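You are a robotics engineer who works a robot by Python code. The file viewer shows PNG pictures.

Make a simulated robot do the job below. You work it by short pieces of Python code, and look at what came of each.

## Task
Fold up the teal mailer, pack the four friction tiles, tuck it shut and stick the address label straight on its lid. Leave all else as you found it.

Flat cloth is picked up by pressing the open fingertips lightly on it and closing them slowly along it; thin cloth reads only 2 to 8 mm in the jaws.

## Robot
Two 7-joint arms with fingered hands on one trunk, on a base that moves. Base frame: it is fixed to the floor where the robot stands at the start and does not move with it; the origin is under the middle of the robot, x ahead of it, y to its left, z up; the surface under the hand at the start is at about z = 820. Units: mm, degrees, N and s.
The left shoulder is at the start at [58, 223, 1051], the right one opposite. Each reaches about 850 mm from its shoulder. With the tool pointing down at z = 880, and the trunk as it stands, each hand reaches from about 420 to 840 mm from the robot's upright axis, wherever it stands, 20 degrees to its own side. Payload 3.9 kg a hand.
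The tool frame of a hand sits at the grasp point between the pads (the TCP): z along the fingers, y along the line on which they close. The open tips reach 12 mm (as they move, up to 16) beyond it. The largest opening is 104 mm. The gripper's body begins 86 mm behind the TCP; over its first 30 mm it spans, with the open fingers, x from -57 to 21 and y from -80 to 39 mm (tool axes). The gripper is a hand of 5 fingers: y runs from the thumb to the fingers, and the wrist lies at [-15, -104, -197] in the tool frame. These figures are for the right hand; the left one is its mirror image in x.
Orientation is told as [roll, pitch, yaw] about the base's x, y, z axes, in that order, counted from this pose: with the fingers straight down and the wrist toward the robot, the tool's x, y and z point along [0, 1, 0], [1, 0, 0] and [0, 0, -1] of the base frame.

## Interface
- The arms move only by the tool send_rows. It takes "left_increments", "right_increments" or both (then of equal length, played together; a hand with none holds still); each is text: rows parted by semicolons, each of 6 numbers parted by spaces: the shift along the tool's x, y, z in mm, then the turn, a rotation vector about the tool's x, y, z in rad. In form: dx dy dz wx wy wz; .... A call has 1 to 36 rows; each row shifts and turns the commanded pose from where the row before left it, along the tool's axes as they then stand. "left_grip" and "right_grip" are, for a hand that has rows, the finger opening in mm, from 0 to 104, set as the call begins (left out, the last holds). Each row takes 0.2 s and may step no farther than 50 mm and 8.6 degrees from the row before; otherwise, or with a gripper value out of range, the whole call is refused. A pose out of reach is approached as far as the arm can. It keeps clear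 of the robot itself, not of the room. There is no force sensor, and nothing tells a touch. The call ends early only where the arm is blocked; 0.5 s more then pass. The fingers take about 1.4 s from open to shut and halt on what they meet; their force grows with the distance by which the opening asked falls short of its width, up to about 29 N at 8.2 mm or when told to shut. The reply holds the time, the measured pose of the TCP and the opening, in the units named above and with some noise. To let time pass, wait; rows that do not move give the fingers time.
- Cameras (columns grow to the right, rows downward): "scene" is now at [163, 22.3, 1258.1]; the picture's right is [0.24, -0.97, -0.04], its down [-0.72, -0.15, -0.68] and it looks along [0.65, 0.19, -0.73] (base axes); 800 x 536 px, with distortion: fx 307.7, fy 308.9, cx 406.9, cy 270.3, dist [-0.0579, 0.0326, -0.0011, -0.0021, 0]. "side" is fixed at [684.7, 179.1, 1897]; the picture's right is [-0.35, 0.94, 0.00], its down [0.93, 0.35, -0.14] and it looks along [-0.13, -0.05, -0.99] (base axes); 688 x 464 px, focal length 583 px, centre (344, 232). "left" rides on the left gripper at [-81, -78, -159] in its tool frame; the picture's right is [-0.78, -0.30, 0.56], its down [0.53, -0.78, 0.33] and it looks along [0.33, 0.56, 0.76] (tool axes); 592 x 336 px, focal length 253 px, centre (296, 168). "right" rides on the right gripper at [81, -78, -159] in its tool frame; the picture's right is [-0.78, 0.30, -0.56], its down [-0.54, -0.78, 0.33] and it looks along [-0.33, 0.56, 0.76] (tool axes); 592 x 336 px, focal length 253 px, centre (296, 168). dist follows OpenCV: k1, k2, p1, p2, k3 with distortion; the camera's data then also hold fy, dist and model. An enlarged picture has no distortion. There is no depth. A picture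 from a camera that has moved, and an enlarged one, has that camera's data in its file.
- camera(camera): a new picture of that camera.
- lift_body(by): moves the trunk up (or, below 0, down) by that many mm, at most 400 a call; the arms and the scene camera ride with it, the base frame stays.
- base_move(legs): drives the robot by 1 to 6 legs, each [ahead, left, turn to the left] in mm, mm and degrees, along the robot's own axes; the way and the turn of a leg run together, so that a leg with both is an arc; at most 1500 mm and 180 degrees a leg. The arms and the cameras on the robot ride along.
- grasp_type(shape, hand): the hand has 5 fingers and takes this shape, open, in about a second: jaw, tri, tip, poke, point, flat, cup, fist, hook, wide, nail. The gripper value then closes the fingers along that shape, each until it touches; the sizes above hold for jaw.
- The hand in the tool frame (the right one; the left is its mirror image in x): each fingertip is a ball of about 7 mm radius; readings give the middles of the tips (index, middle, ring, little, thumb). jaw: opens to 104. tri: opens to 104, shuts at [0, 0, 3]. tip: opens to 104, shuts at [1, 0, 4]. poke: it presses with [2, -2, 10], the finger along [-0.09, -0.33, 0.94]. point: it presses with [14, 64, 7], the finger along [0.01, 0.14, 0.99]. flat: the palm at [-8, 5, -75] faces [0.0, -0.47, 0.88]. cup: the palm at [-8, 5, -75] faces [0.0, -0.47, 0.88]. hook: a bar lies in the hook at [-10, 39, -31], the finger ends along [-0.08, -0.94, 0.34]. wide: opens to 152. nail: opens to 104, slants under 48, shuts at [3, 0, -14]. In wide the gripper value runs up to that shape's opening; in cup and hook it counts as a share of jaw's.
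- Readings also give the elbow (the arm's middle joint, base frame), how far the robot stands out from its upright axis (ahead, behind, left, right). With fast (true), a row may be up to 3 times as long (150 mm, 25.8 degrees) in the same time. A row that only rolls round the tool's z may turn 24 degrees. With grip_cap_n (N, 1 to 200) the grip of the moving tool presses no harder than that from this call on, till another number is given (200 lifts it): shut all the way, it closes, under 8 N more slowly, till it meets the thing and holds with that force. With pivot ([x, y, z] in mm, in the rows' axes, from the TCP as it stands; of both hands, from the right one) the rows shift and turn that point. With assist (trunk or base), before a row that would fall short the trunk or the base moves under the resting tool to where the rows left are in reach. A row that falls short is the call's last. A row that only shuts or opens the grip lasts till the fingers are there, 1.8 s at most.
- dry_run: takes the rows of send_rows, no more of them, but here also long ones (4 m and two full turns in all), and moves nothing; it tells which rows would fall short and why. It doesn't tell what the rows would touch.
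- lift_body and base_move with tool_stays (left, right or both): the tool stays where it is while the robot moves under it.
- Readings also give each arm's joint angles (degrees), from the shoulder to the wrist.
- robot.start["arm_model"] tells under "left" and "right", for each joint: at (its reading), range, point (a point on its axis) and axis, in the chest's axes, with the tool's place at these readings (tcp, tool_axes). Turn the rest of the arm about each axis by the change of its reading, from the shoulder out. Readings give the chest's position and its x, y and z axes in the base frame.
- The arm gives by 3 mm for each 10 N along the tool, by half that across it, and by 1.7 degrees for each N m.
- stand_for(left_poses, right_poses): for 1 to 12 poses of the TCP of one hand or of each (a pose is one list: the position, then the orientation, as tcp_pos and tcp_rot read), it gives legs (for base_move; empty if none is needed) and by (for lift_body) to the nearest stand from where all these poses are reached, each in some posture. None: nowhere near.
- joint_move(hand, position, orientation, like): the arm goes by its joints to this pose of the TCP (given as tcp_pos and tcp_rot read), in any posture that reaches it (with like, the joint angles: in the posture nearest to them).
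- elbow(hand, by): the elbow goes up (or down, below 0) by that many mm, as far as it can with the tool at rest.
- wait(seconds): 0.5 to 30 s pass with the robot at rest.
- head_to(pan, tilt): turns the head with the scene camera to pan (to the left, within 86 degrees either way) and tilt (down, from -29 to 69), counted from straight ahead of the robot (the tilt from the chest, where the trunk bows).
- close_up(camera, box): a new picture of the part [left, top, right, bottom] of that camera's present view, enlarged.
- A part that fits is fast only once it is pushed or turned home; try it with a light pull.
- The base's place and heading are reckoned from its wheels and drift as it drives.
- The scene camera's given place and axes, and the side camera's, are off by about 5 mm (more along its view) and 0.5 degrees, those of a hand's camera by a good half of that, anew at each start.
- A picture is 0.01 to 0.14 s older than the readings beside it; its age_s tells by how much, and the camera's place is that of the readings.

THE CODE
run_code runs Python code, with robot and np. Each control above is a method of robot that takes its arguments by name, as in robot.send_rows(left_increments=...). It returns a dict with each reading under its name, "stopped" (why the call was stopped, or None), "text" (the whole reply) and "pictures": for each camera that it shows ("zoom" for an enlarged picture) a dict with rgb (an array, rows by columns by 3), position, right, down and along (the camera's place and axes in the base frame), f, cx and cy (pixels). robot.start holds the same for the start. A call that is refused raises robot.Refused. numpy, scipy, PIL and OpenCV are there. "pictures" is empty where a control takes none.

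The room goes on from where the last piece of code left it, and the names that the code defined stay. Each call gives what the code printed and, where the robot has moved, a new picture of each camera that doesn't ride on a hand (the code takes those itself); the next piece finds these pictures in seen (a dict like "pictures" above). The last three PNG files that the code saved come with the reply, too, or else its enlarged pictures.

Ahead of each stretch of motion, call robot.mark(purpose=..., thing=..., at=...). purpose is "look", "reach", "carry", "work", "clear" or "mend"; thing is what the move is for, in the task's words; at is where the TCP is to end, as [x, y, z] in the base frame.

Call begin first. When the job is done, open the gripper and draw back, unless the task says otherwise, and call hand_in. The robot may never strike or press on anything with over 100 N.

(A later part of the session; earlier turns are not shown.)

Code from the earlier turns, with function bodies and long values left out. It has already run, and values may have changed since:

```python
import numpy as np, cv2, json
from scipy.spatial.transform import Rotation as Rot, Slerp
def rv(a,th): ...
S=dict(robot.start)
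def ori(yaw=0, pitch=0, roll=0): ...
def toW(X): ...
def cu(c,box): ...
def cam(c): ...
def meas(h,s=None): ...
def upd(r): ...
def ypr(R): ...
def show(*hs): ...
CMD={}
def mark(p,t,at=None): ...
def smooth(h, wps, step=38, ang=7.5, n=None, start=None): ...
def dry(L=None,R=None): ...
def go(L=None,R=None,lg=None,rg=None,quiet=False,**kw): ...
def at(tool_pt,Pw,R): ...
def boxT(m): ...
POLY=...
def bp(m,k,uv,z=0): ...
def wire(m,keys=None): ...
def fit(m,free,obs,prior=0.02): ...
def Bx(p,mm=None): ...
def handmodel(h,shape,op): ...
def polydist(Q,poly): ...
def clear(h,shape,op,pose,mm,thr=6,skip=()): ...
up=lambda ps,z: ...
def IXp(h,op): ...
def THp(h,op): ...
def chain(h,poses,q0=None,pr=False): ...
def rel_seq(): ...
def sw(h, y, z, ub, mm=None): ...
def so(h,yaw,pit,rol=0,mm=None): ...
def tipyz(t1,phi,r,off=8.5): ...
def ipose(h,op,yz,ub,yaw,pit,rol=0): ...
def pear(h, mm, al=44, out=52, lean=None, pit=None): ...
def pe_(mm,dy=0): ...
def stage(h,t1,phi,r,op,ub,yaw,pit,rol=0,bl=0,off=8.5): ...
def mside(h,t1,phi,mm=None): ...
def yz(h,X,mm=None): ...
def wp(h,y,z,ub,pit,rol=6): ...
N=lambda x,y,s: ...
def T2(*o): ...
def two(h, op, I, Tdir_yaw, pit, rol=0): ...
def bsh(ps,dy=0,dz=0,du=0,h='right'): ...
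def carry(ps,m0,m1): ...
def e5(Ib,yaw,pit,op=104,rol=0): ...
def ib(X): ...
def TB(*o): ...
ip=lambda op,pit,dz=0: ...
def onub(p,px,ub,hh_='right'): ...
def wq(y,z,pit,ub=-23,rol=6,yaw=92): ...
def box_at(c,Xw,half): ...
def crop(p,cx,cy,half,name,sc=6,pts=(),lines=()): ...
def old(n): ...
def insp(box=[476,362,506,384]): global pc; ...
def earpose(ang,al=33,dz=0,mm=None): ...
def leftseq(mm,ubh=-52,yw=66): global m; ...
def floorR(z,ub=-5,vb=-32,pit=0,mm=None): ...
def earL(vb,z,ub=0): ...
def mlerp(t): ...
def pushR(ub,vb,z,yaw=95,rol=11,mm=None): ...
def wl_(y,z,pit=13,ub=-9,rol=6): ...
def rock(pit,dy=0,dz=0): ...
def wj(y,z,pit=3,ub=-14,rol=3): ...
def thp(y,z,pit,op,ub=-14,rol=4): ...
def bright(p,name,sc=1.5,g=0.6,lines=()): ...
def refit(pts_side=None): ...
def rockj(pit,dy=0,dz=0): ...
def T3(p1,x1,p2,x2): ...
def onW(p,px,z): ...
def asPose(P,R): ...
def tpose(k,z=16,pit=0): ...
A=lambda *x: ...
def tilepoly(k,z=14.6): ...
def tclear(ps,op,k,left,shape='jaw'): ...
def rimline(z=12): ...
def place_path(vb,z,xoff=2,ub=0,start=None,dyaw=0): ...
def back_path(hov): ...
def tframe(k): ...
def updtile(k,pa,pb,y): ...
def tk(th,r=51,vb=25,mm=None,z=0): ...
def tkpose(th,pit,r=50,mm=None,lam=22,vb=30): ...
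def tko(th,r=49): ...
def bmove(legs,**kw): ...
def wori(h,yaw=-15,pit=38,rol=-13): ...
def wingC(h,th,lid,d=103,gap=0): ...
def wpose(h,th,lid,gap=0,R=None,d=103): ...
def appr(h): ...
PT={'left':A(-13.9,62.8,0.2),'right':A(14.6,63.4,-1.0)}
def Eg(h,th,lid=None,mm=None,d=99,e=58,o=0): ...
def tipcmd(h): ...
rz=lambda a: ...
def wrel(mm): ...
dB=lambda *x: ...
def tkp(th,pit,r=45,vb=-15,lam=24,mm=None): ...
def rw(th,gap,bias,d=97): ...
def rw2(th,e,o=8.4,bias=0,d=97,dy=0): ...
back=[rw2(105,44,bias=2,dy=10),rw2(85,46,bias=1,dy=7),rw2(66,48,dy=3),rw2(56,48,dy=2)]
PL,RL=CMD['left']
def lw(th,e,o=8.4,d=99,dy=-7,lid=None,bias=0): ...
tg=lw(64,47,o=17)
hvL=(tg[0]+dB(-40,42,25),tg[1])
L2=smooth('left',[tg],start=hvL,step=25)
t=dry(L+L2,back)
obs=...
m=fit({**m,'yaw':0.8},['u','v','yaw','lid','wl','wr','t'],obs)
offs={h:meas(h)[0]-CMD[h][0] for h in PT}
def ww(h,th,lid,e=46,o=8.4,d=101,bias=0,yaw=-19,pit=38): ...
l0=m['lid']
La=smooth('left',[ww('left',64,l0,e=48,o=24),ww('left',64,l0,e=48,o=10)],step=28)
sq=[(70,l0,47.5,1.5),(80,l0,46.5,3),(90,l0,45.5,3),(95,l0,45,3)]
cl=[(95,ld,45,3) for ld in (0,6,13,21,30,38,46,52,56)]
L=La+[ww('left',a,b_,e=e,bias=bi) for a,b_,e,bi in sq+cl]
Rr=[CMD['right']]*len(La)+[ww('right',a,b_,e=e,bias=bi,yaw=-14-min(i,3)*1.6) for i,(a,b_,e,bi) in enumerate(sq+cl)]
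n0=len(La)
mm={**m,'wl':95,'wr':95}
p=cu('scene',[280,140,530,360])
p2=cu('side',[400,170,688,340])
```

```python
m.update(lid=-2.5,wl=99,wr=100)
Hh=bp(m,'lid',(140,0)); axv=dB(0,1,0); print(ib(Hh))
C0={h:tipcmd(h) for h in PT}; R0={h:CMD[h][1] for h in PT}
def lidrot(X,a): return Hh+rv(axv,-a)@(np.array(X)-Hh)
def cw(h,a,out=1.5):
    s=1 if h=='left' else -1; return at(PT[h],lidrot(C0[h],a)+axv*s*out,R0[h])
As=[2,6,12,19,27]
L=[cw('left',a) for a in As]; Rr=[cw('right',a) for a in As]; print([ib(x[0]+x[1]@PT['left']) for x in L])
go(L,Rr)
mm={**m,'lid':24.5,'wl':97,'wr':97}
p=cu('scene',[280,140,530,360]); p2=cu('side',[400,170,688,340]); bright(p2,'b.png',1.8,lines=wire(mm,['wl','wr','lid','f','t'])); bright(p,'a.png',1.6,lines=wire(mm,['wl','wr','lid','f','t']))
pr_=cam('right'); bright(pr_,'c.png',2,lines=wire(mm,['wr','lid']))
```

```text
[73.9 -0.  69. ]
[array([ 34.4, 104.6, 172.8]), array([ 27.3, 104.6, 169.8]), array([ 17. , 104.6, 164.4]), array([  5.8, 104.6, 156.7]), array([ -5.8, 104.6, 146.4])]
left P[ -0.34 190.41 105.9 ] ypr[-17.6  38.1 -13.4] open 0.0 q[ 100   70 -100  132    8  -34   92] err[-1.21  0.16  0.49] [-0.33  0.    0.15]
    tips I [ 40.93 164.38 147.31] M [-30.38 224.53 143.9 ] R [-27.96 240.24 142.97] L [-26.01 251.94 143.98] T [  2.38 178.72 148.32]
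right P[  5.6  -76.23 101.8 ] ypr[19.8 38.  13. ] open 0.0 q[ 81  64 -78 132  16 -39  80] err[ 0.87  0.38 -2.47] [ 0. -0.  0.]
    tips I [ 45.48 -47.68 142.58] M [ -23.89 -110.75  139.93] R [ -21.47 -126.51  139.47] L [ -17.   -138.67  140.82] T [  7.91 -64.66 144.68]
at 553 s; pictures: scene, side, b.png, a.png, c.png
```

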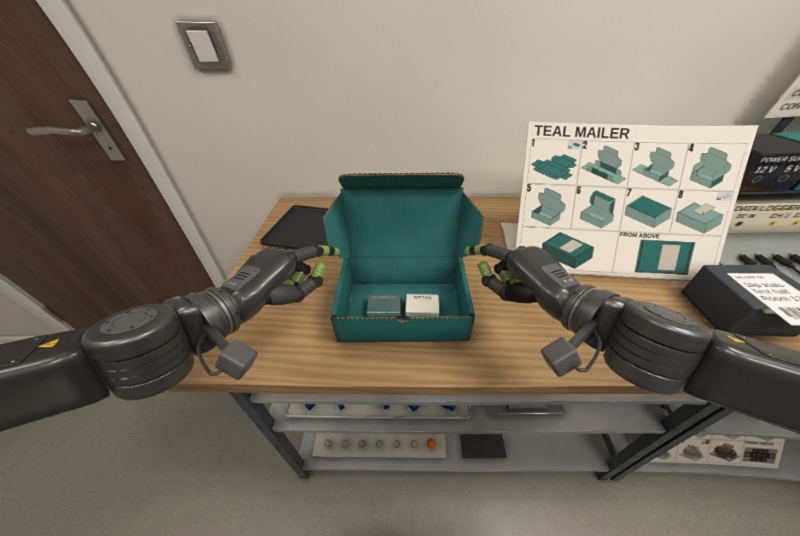

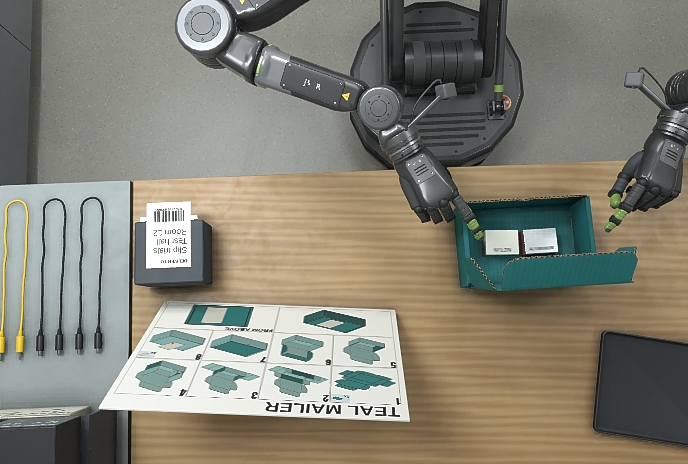

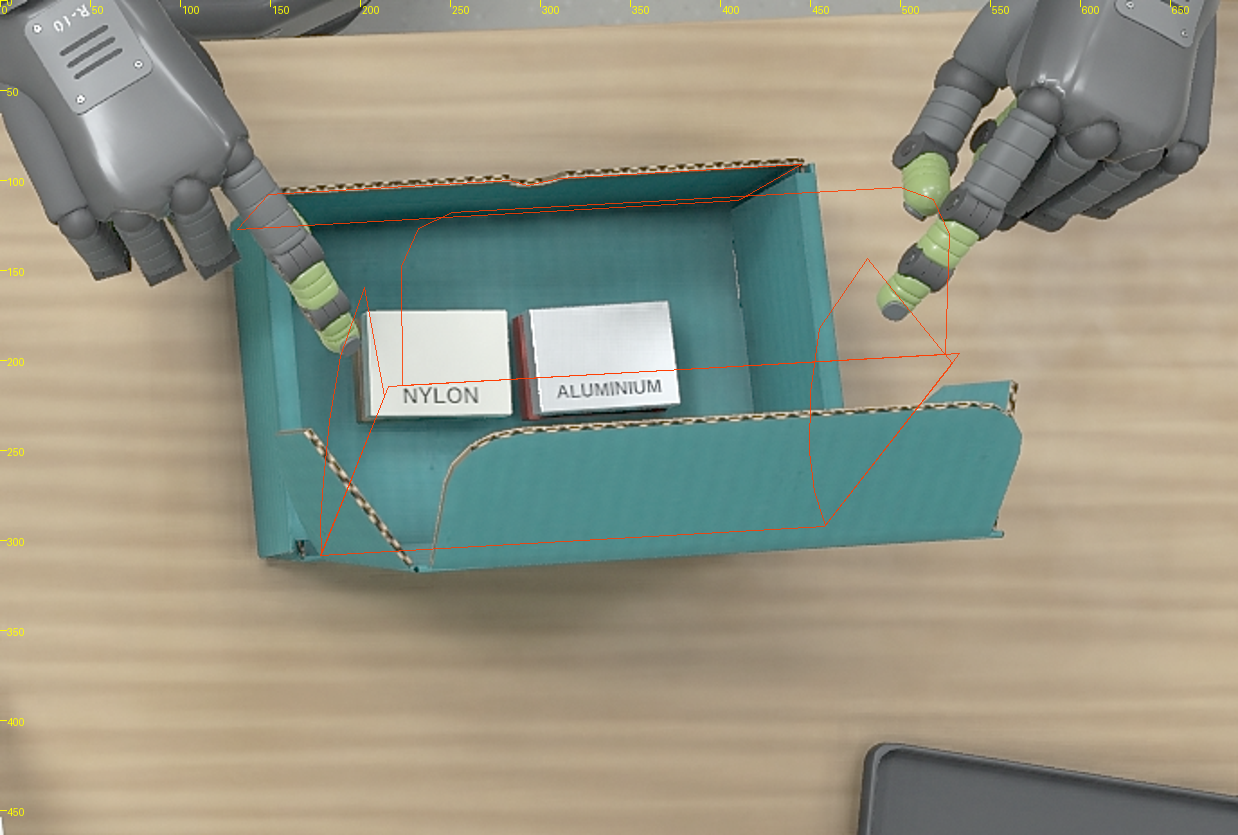

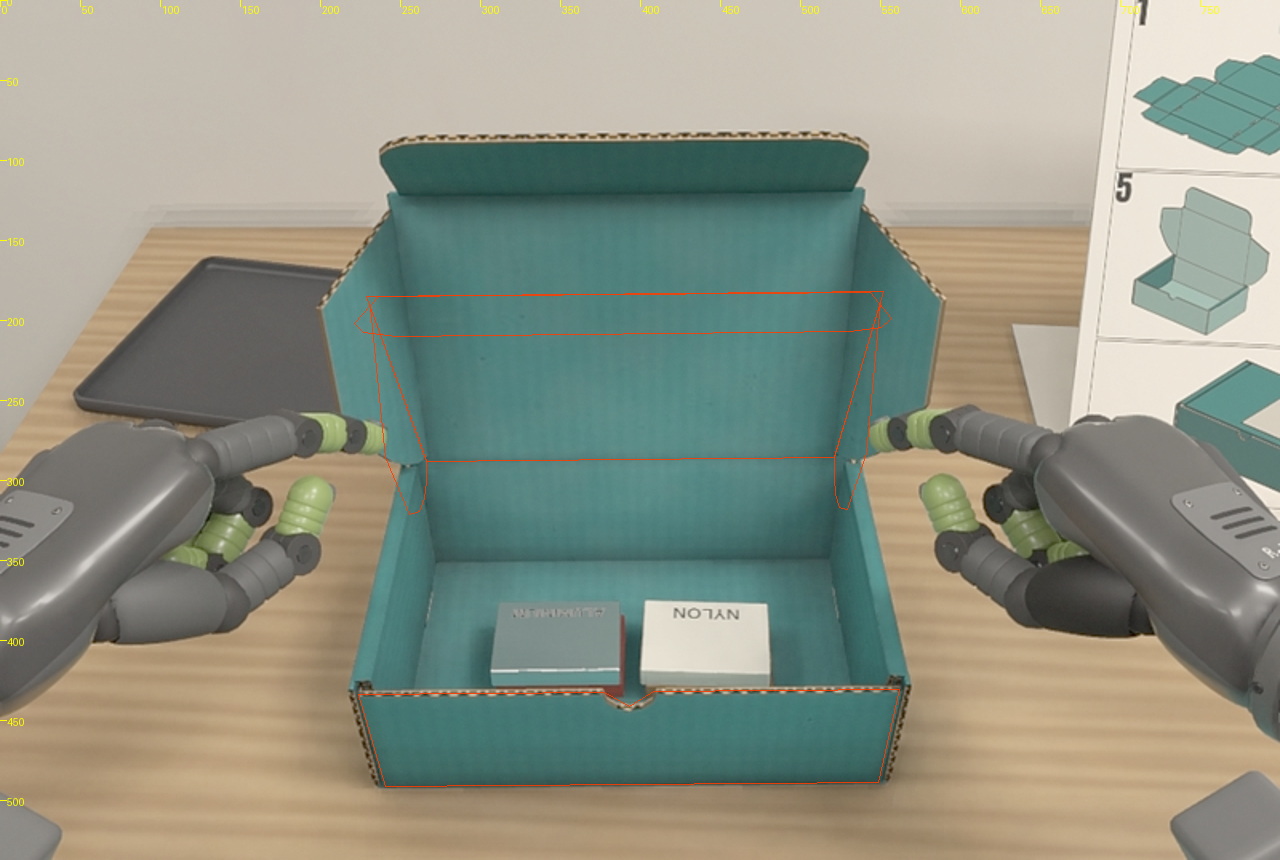

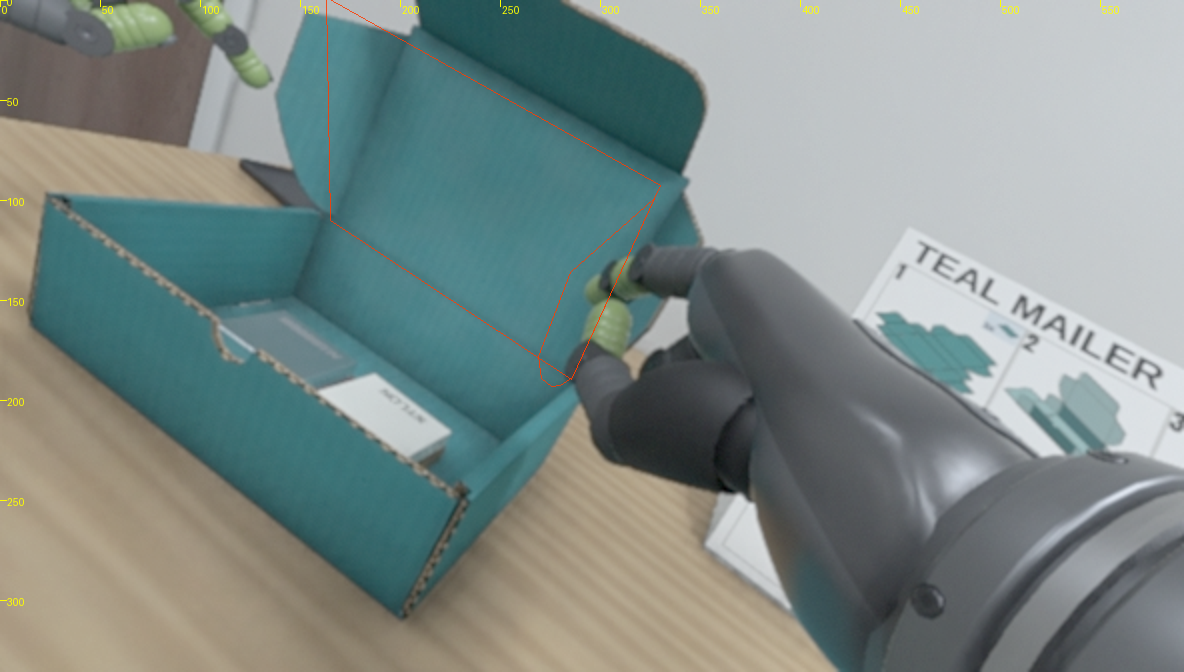

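```python
m.update(lid=-3,wl=65,wr=62)
from scipy.optimize import fsolve
def parts(h,pose,mm,names,keys):
    nm,C,r=handmodel(h,'point',0); X=C@pose[1].T+pose[0]; sel=np.array([n in names for n in nm]); best=(99,None,None)
    for k in keys:
        T=boxT(mm)[k]; Q=(X[sel]-T[:3,3])@T[:3,:3]; dd=polydist(Q,POLY[k])-r[sel]-1.35; i=dd.argmin()
        if dd[i]<best[0]: best=(dd[i],Q[i],C[sel][i])
    return best
def hook(h,ld,rho,th=97,d=98,tau=22,chi=0,gapI=0,gapT=0):
    s=1 if h=='left' else -1; k='wl' if s>0 else 'wr'; mm={**m,'lid':ld,k:th}
    R=ori(m['yaw']+s*chi,rho,-s*(90-tau)); T=boxT(mm)['lid']
    def pose(x): return at(PT[h],T[:3,:3]@A(140+d,s*x[0],-x[1])+T[:3,3],R)
    x=A(125,30)
    for it in range(60):
        a=parts(h,pose(x),mm,['T'],[k])[0]-gapT; x[0]-=np.clip(a,-3,3)*0.7
        if it>25: b_=parts(h,pose(x),mm,['I'],['lid'])[0]-gapI; x[1]-=np.clip(b_,-3,3)*0.7
        else: x[1]=max(x[1]-1.5,14)
    return pose(x),x,mm
for ld,rho in [(-3,0),(10,8),(25,19),(40,30),(55,32)]:
    ps,x,mm=hook('left',ld,rho); a=parts('left',ps,mm,['T'],['wl']); b_=parts('left',ps,mm,['I'],['lid'])
    print(ld,x.round(1),'thumb d,e',(a[1][:2]-[140,102]).round(),a[2].round(),'idx',b_[2].round(),'others',round(parts('left',ps,mm,['M','R','L','palm'],['wl','l1','l2','t','lid'])[0],1),clear('left','point',0,ps,mm,thr=25))
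for h in PT: chain(h,[hook(h,ld,rho)[0] for ld,rho in [(-3,0),(25,19),(55,32)]],pr=True)
```

```text
-3 [85.9 14. ] thumb d,e [110.  16.] [-18.  32. -27.] idx [-14.  58. -21.] others 15.3 lid:I0(z-21) wl:I0(z-21)
10 [86.  13.3] thumb d,e [112.  16.] [-18.  32. -27.] idx [-14.  58. -21.] others 15.6 lid:I0(z-21) t:T25(z-27) wl:I0(z-21)
25 [86.  12.7] thumb d,e [114.  15.] [-18.  32. -27.] idx [-14.  58. -21.] others 15.7 lid:I0(z-21) t:T23(z-27) wl:T0(z-27)
40 [86.1 12.1] thumb d,e [116.  15.] [-18.  32. -27.] idx [-14.  58. -21.] others 15.9 lid:I0(z-21) t:T21(z-27) wl:I0(z-21)
55 [86.4  9.9] thumb d,e [122.  12.] [-18.  32. -27.] idx [-14.  58. -21.] others 16.5 lid:I0(z-21) t:T16(z-27) efl:R22(z-38) wl:I0(z-21) l1:M18(z-30) l2:M18(z-30) l3:M20(z-30)
[ 81. 150. 153.] [  1.  -0. -68.] [ 79.  54. -65.  99.  97. -28.  58.] 0.1
[ 39. 149. 131.] [  1.  19. -68.] [ 68.  60. -64. 111.  84.  -8.  53.] 0.0
[  3. 149.  91.] [  1.  32. -68.] [ 57.  63. -66. 114.  75.  10.  44.] 0.0
[ 84. -33. 152.] [ 1. -0. 68.] [ 73.  48. -56.  99.  87. -34.  63.] 0.0
[ 43. -33. 130.] [ 1. 19. 68.] [ 60.  53. -53. 110.  72. -16.  59.] 0.0
[  7. -34.  91.] [ 1. 32. 68.] [ 47.  55. -51. 114.  64.  -0.  50.] 0.0
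at 553 s; pictures: none, as the robot has not moved
```

```python
offs={h:meas(h)[0]-CMD[h][0] for h in PT}; offs={'left':A(-0.6,0,0.3),'right':A(1.2,0,-1.8)}
def hk(h,ld,rho,d,bias=3,gI=0):
    s=1 if h=='left' else -1; ps,x,mm=hook(h,ld,rho,d=d,chi=8,tau=20,gapI=gI); return (ps[0]-offs[h]+dB(0,-s*bias,0),ps[1])
path={};close={}
for h in PT:
    s=1 if h=='left' else -1; g=hk(h,-3,0,100,bias=2,gI=3); P0,R0_=CMD[h]
    Rm=Slerp([0,1],Rot.from_matrix([R0_,g[1]]))
    wps=[at(PT[h],Bx([0,s*150,152]),Rm(0.2).as_matrix()),at(PT[h],Bx([50,s*168,165]),Rm(0.7).as_matrix()),(g[0]+dB(2,s*48,0),g[1]),(g[0]+dB(1,s*24,0),g[1])]
    path[h]=smooth(h,wps,n=13)+[(g[0]+dB(0,s*y_,0),g[1]) for y_ in (14,6,1.5,0)]
    close[h]=[hk(h,ld,rho,d) for ld,rho,d in [(0,2,98),(4,6,96),(10,12,94),(17,19,92),(25,26,92),(33,30,92),(41,32,92),(49,32,92),(56,32,92)]]
    print([clear(h,'point',0,x,m,thr=6) for x in path[h]])
for x in path['left'][-1:]+close['left']: print(ib(x[0]+x[1]@PT['left']),ypr(x[1]))
t=dry(path['left']+close['left'],path['right']+close['right']); print(t[:400])
```

```text
['', '', '', '', '', '', '', '', '', '', '', '', 'wl:T-0(z-27)', 'wl:T-10(z-27)', 'lid:I6(z-16) wl:T-9(z-27)', 'lid:I4(z-21) wl:M-8(z-31)', 'lid:I3(z-21) wl:M-9(z-31)']
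['', '', '', '', '', '', '', '', '', '', '', '', 'wr:T-4(z-31)', 'wr:T-9(z-27)', 'lid:I4(z-11) wr:T-9(z-27)', 'lid:I2(z-16) wr:T-9(z-27)', 'lid:I1(z-21) wr:M-9(z-32)']
[ 99.2  90.1 167. ] [  9.  -0. -70.]
[ 90.7  88.8 166.3] [  9.   2. -70.]
[ 83.9  88.9 165.2] [  9.   6. -70.]
[ 74.   89.  163.6] [  9.  12. -70.]
[ 63.   89.  160.9] [  9.  19. -70.]
[ 50.1  88.9 158.4] [  9.  26. -70.]
[ 37.4  88.9 153.8] [  9.  30. -70.]
[ 25.3  89.  147.3] [  9.  32. -70.]
[ 14.1  89.2 138.9] [  9.  32. -70.]
[  5.5  88.9 130.4] [  9.  32. -70.]
every row is in reach
left fingertips at the last pose, as now bent (base frame): [[419.0, 529.0, 949.0], [338.0, 552.0, 910.0], [337.0, 562.0, 898.0], [336.0, 572.0, 890.0], [379.0, 532.0, 943.0]]
right fingertips at the last pose, as now bent (base frame): [[491.0, 367.0, 950.0], [453.0, 291.0, 911.0], [460.0, 282.0, 899.0], [467.0, 276.0, 891.0], [466.0, 334.0, 944.0]]
at 553 s; pictures: scene, side
```

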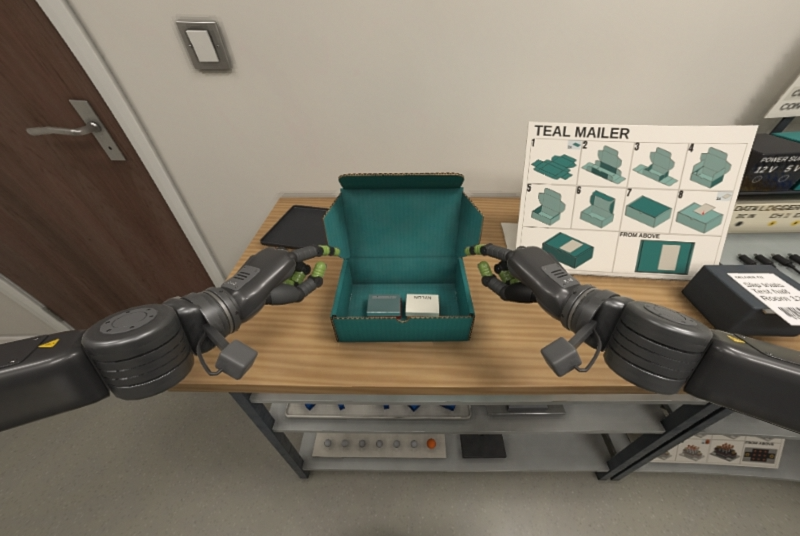

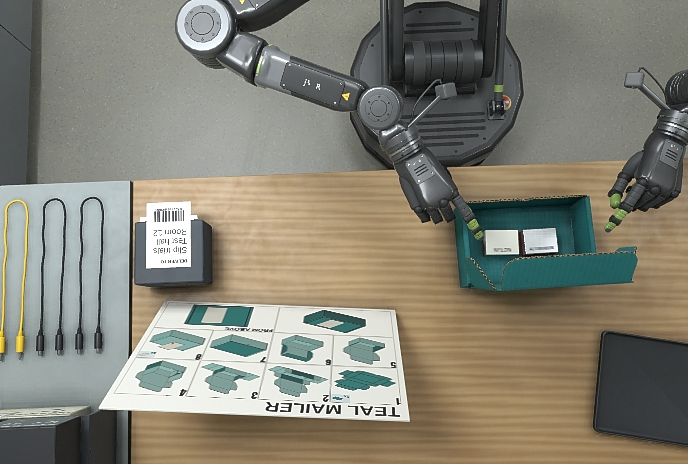

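```python
mark('mend','lid wings of the teal mailer',path['left'][-1][0]); go(path['left'],path['right'])
mm={**m,'wl':97,'wr':97}
p=cu('scene',[280,140,530,360]); p2=cu('side',[400,170,688,340]); bright(p2,'b.png',1.8,lines=wire(mm,['wl','wr','lid','f','t'])); bright(p,'a.png',1.6,lines=wire(mm,['wl','wr','lid','f','t'])); wrel(mm)
```

```text
left P[ 85.32 144.64 154.  ] ypr[  9.3   0.2 -70.1] open 0.0 q[102  57 -96 106  59 -13 110] err[ 0.92 -0.33 -0.02] [-0.07 -0.21  0.3 ]
    tips I [147.78 150.93 166.42] M [ 68.81 200.66 164.  ] R [ 64.89 209.42 151.29] L [ 62.94 217.18 142.47] T [112.27 168.82 180.42]
right P[ 88.15 -27.18 153.1 ] ypr[-6.9 -0.2 69.7] open 0.0 q[ 90  53 -81 106  61 -20 102] err[ 2.63  0.34 -1.92] [-0.27  0.23  0.1 ]
    tips I [150.62 -29.96 165.73] M [ 73.71 -83.62 164.15] R [ 69.8  -93.08 151.92] L [  69.7  -101.08  141.64] T [117.32 -50.79 179.23]
left I d,e,o [ 99.2 -16.5 -13. ]; left T d,e,o [110.3  17.1   9.8]; right I d,e,o [ 98.5 -16.1 -14.3]; right T d,e,o [109.3  15.8  10.1];
at 557 s; pictures: scene, side, b.png, a.png
```

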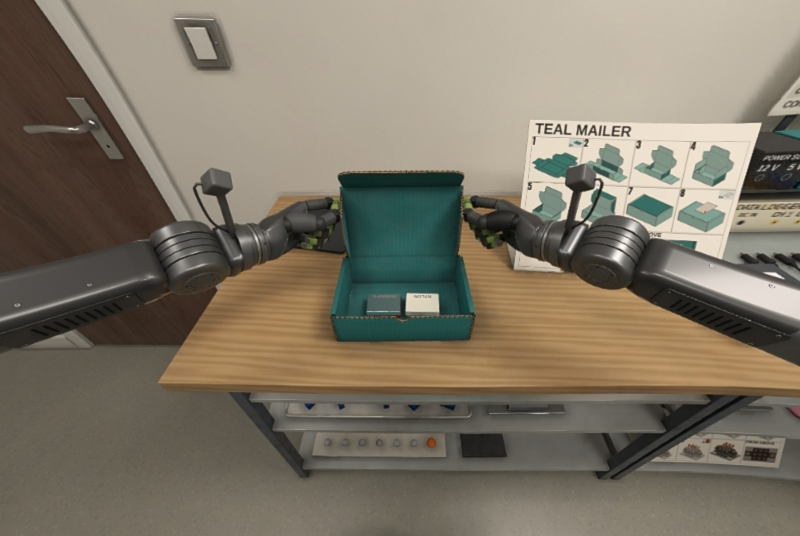

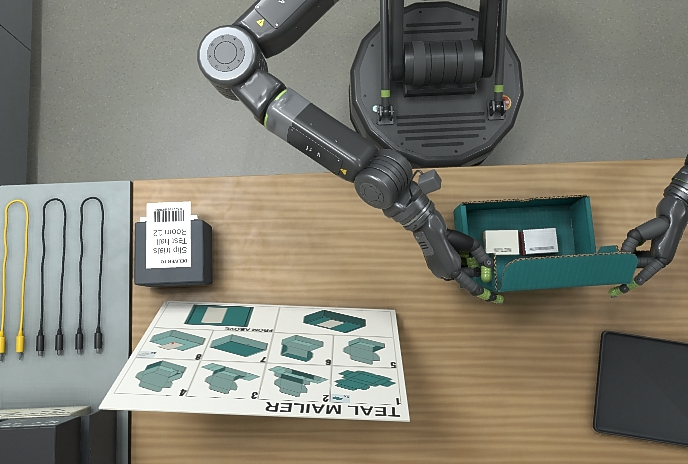

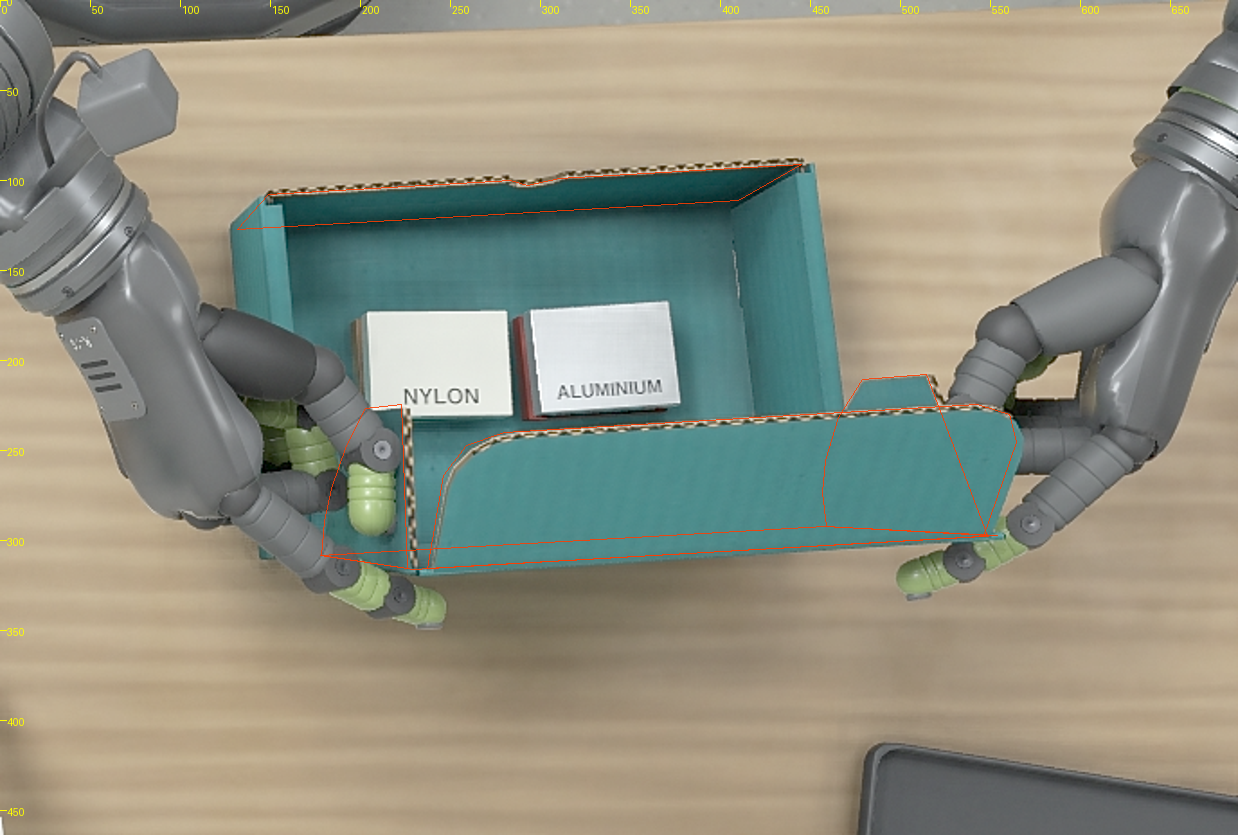

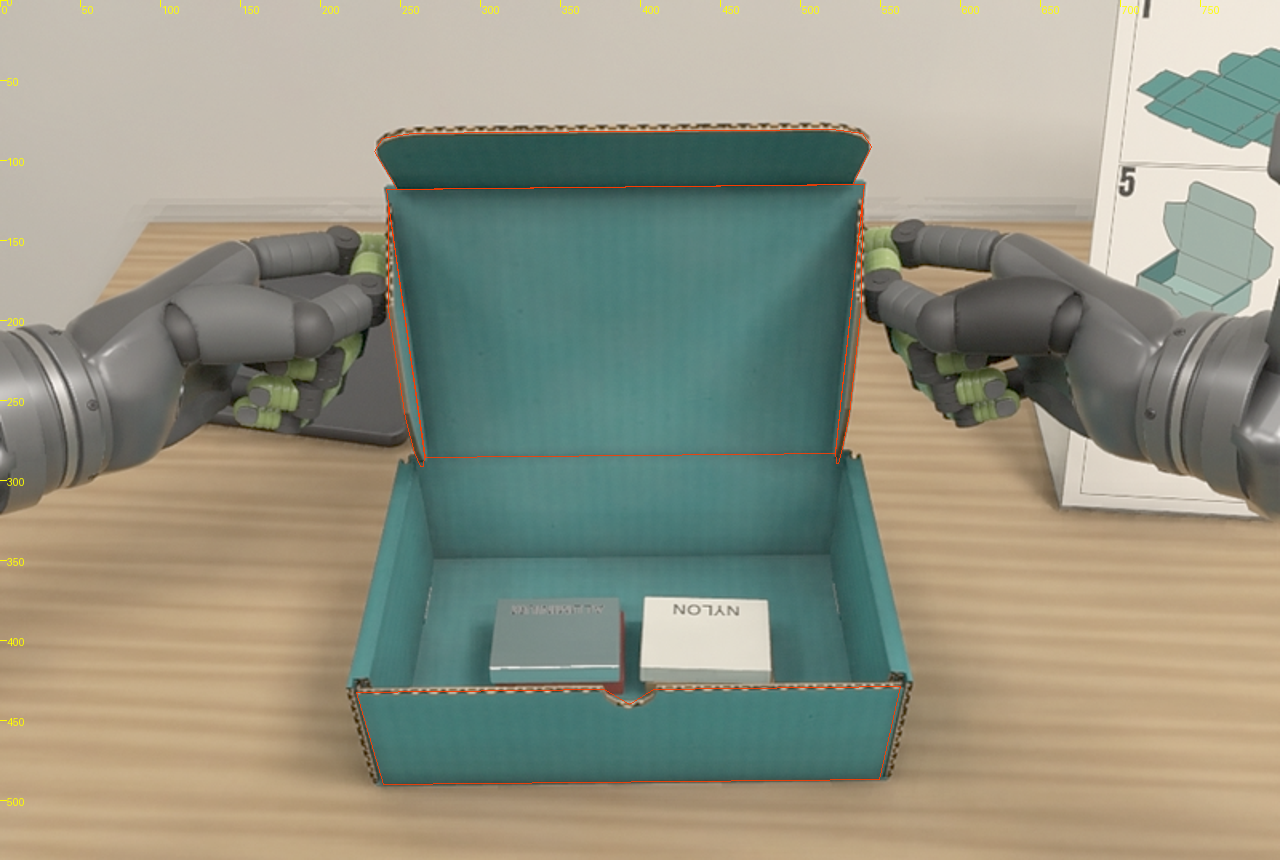

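```python
mark('work','lid of the teal mailer',close['left'][-1][0]); go(close['left'][:5],close['right'][:5])
mm={**m,'wl':97,'wr':97,'lid':23}
p=cu('scene',[280,140,530,360]); p2=cu('side',[400,170,688,340]); bright(p2,'b.png',1.8,lines=wire(mm,['wl','wr','lid','f','t'])); bright(p,'a.png',1.6,lines=wire(mm,['wl','wr','lid','f','t'])); wrel(mm)
```

```text
left P[ 47.94 145.27 120.  ] ypr[  9.4  26.4 -70. ] open 0.0 q[ 54  56 -53 114   6 -10 118] err[0.68 0.42 0.84] [ 0.06 -0.39  0.4 ]
    tips I [ 98.6  149.2  159.26] M [ 27.68 200.64 125.87] R [ 29.51 210.37 113.39] L [ 31.45 218.79 105.2 ] T [ 60.57 165.72 155.87]
right P[ 51.91 -28.76 118.6 ] ypr[-6.9 26.  69.7] open 96.1 q[ 55  51 -53 114  13 -13 109] err[ 2.96 -0.07 -1.61] [-0.27  0.03 -0.03]
    tips I [103.38 -30.64 158.23] M [ 33.39 -84.71 125.18] R [ 35.12 -94.85 112.99] L [  39.44 -103.39  104.15] T [ 66.6  -49.36 155.72]
left I d,e,o [ 92.6  -9.7 -13. ]; left T d,e,o [103.2  24.3   8.4]; right I d,e,o [ 91.  -10.8 -13.8]; right T d,e,o [102.2  22.2   8.5];
at 558 s; pictures: scene, side, b.png, a.png
```

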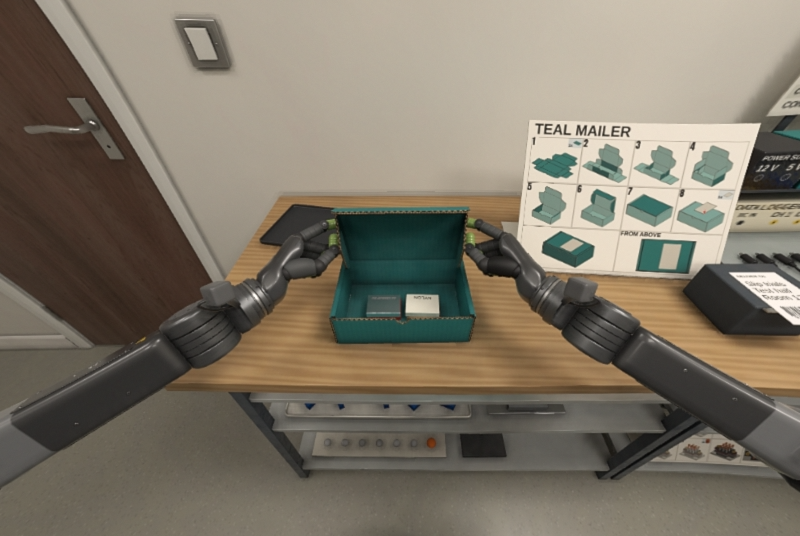

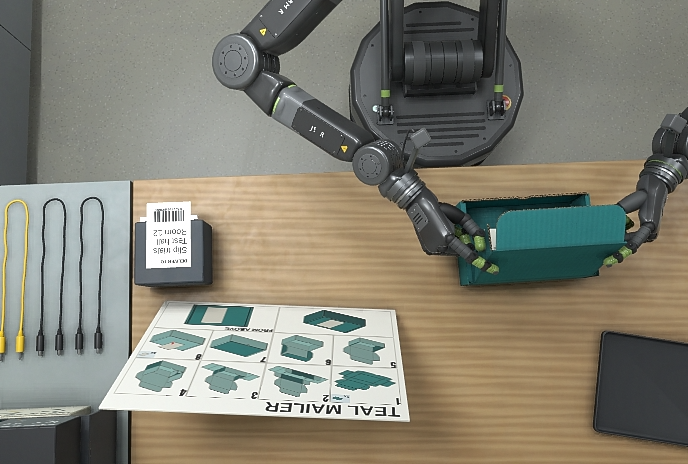

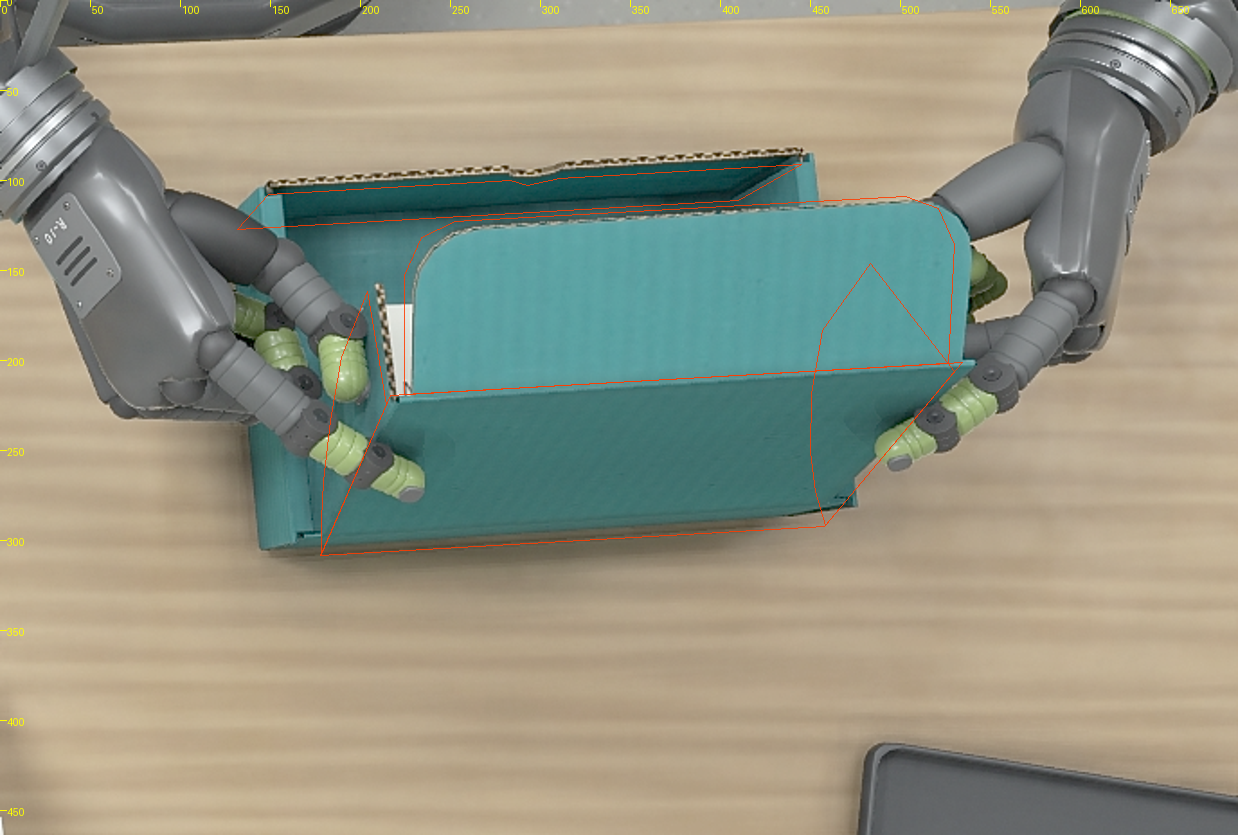

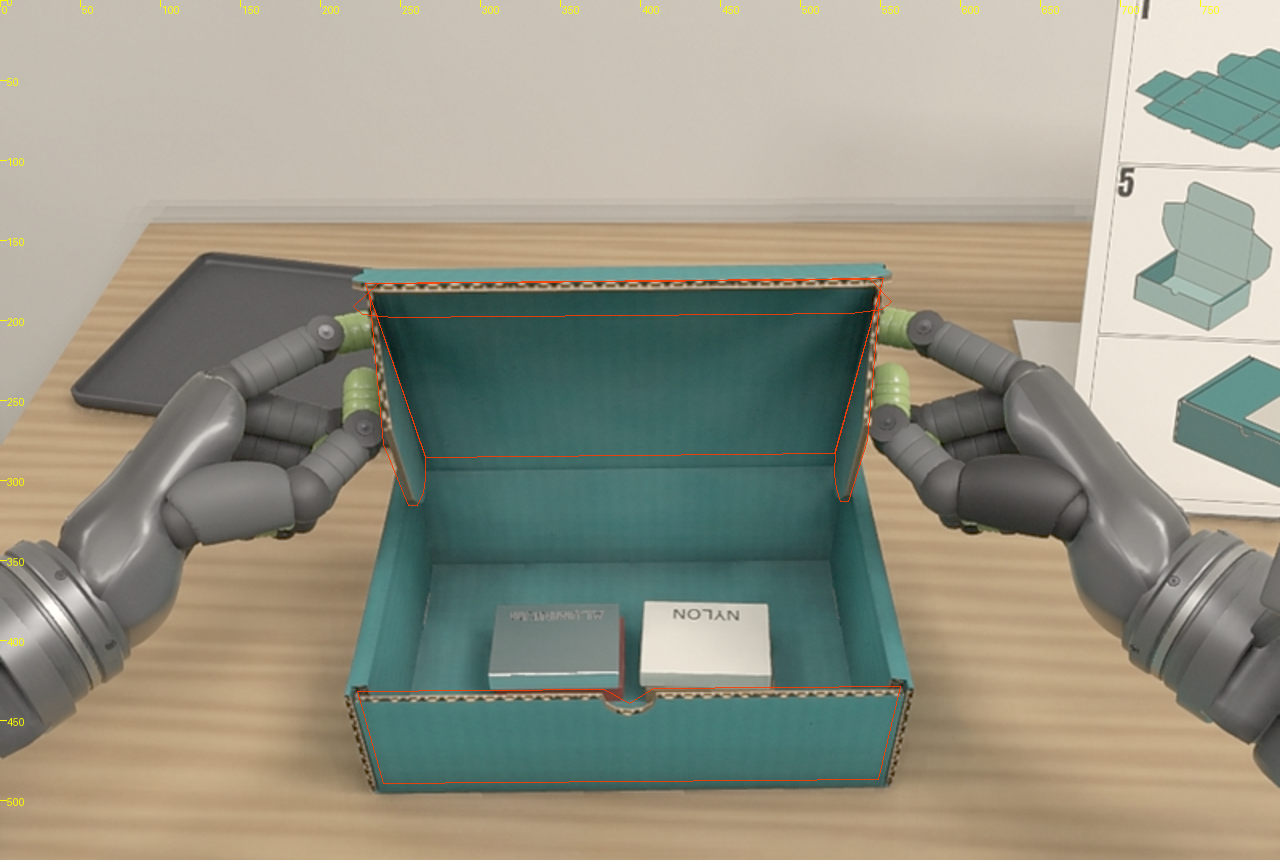

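```python
for h in PT:
    s=1 if h=='left' else -1; E=toW(S[h+'_elbow']); ps=close[h][-1]; Wr=ps[0]+ps[1]@A(15*s,-104,-197); P,R=meas(h); print(h,'elbow',E.round(),'wrist now',(P+R@A(15*s,-104,-197)).round(),'end',Wr.round())
m.update(u=m['u']-3.5)
close2={h:[hk(h,ld,rho,d) for ld,rho,d in [(31,28,92),(39,28,92),(47,26,93),(54,23,94),(58,21,95)]] for h in PT}
for h in PT:
    s=1 if h=='left' else -1; print([(x[0]+x[1]@A(15*s,-104,-197)).round() for x in close2[h]], clear(h,'point',0,close2[h][-1],{**m,'lid':58,'wl':95,'wr':95},thr=20))
print(dry(close2['left'],close2['right'])[:60])
```

```text
left elbow [-316.  525.   96.] wrist now [-98. 314. 121.] end [-138.  314.   76.]
right elbow [-289. -429.   83.] wrist now [ -87. -203.  122.] end [-130. -205.   78.]
[array([-110.,  315.,  112.]), array([-122.,  315.,  106.]), array([-136.,  314.,  105.]), array([-147.,  313.,  105.]), array([-154.,  313.,  106.])] f:R20(z-38) lid:I-0(z-16) t:T8(z-27) efl:R17(z-38) wl:T-3(z-27) l1:R13(z-38) l2:R13(z-38) l3:R18(z-38)
[array([-102., -204.,  113.]), array([-114., -204.,  107.]), array([-128., -204.,  106.]), array([-140., -204.,  107.]), array([-146., -204.,  108.])] lid:I1(z-16) t:T7(z-27) efr:R18(z-38) wr:T-3(z-27) r1:R14(z-38) r2:R14(z-38) r3:R19(z-38)
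every row is in reach
left fingertips at the last pose, as n
at 558 s; pictures: scene, side
```

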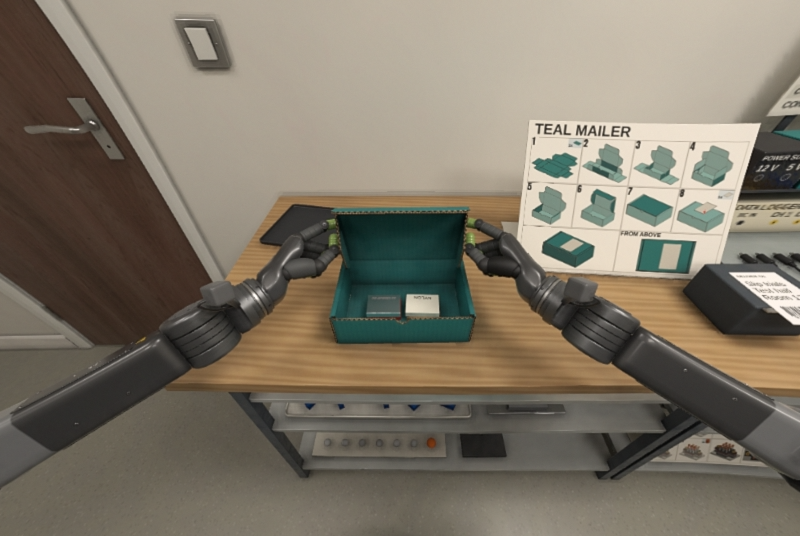

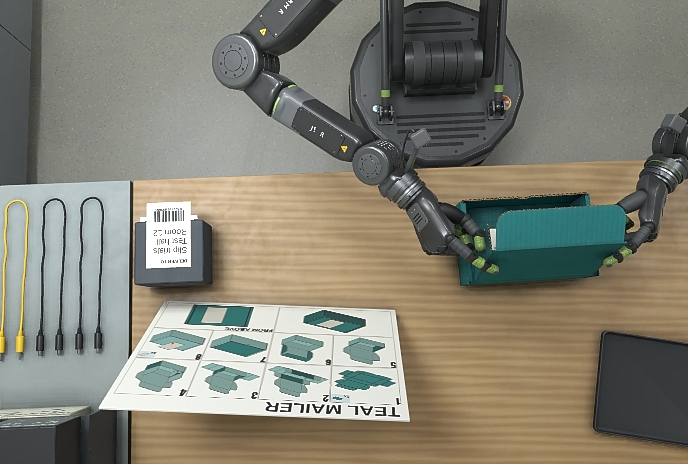

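```python
go(close2['left'],close2['right'])
mm={**m,'wl':92,'wr':92,'lid':54}
p=cu('scene',[280,170,530,380]); p2=cu('side',[400,150,688,320]); bright(p2,'b.png',1.8,lines=wire(mm,['wl','wr','lid','f','t'])); bright(p,'a.png',1.6,lines=wire(mm,['wl','wr','lid','f','t'])); wrel(mm)
pr_=cam('right'); bright(pr_,'c.png',2,lines=wire(mm,['wr','lid','t','f']))
```

```text
left P[ -7.86 143.89  95.8 ] ypr[  9.7  21.5 -70.4] open 96.0 q[ 40  59 -45 124   4 -15 119] err[1.39 0.6  1.79] [-0.29 -0.55  0.56]
    tips I [ 45.64 148.33 130.84] M [-27.74 199.33 102.2 ] R [-26.98 208.8   89.43] L [-25.76 217.06  80.93] T [  8.57 166.69 130.06]
right P[ -5.82 -29.34  95.1 ] ypr[-7.1 21.4 70. ] open 96.1 q[ 43  55 -48 124   8 -18 114] err[ 1.69 -0.29 -0.67] [-0.05 -0.4  -0.1 ]
    tips I [ 47.   -31.85 130.19] M [-23.87 -85.35 102.31] R [-23.13 -95.32  89.88] L [ -19.54 -103.73   80.6 ] T [ 11.71 -50.48 130.64]
left I d,e,o [ 95.4  -4.2 -11.9]; left T d,e,o [124.   18.2   7.9]; right I d,e,o [ 96.4  -2.6 -12.1]; right T d,e,o [124.9  18.1   6.6];
at 560 s; pictures: scene, side, b.png, a.png, c.png
```

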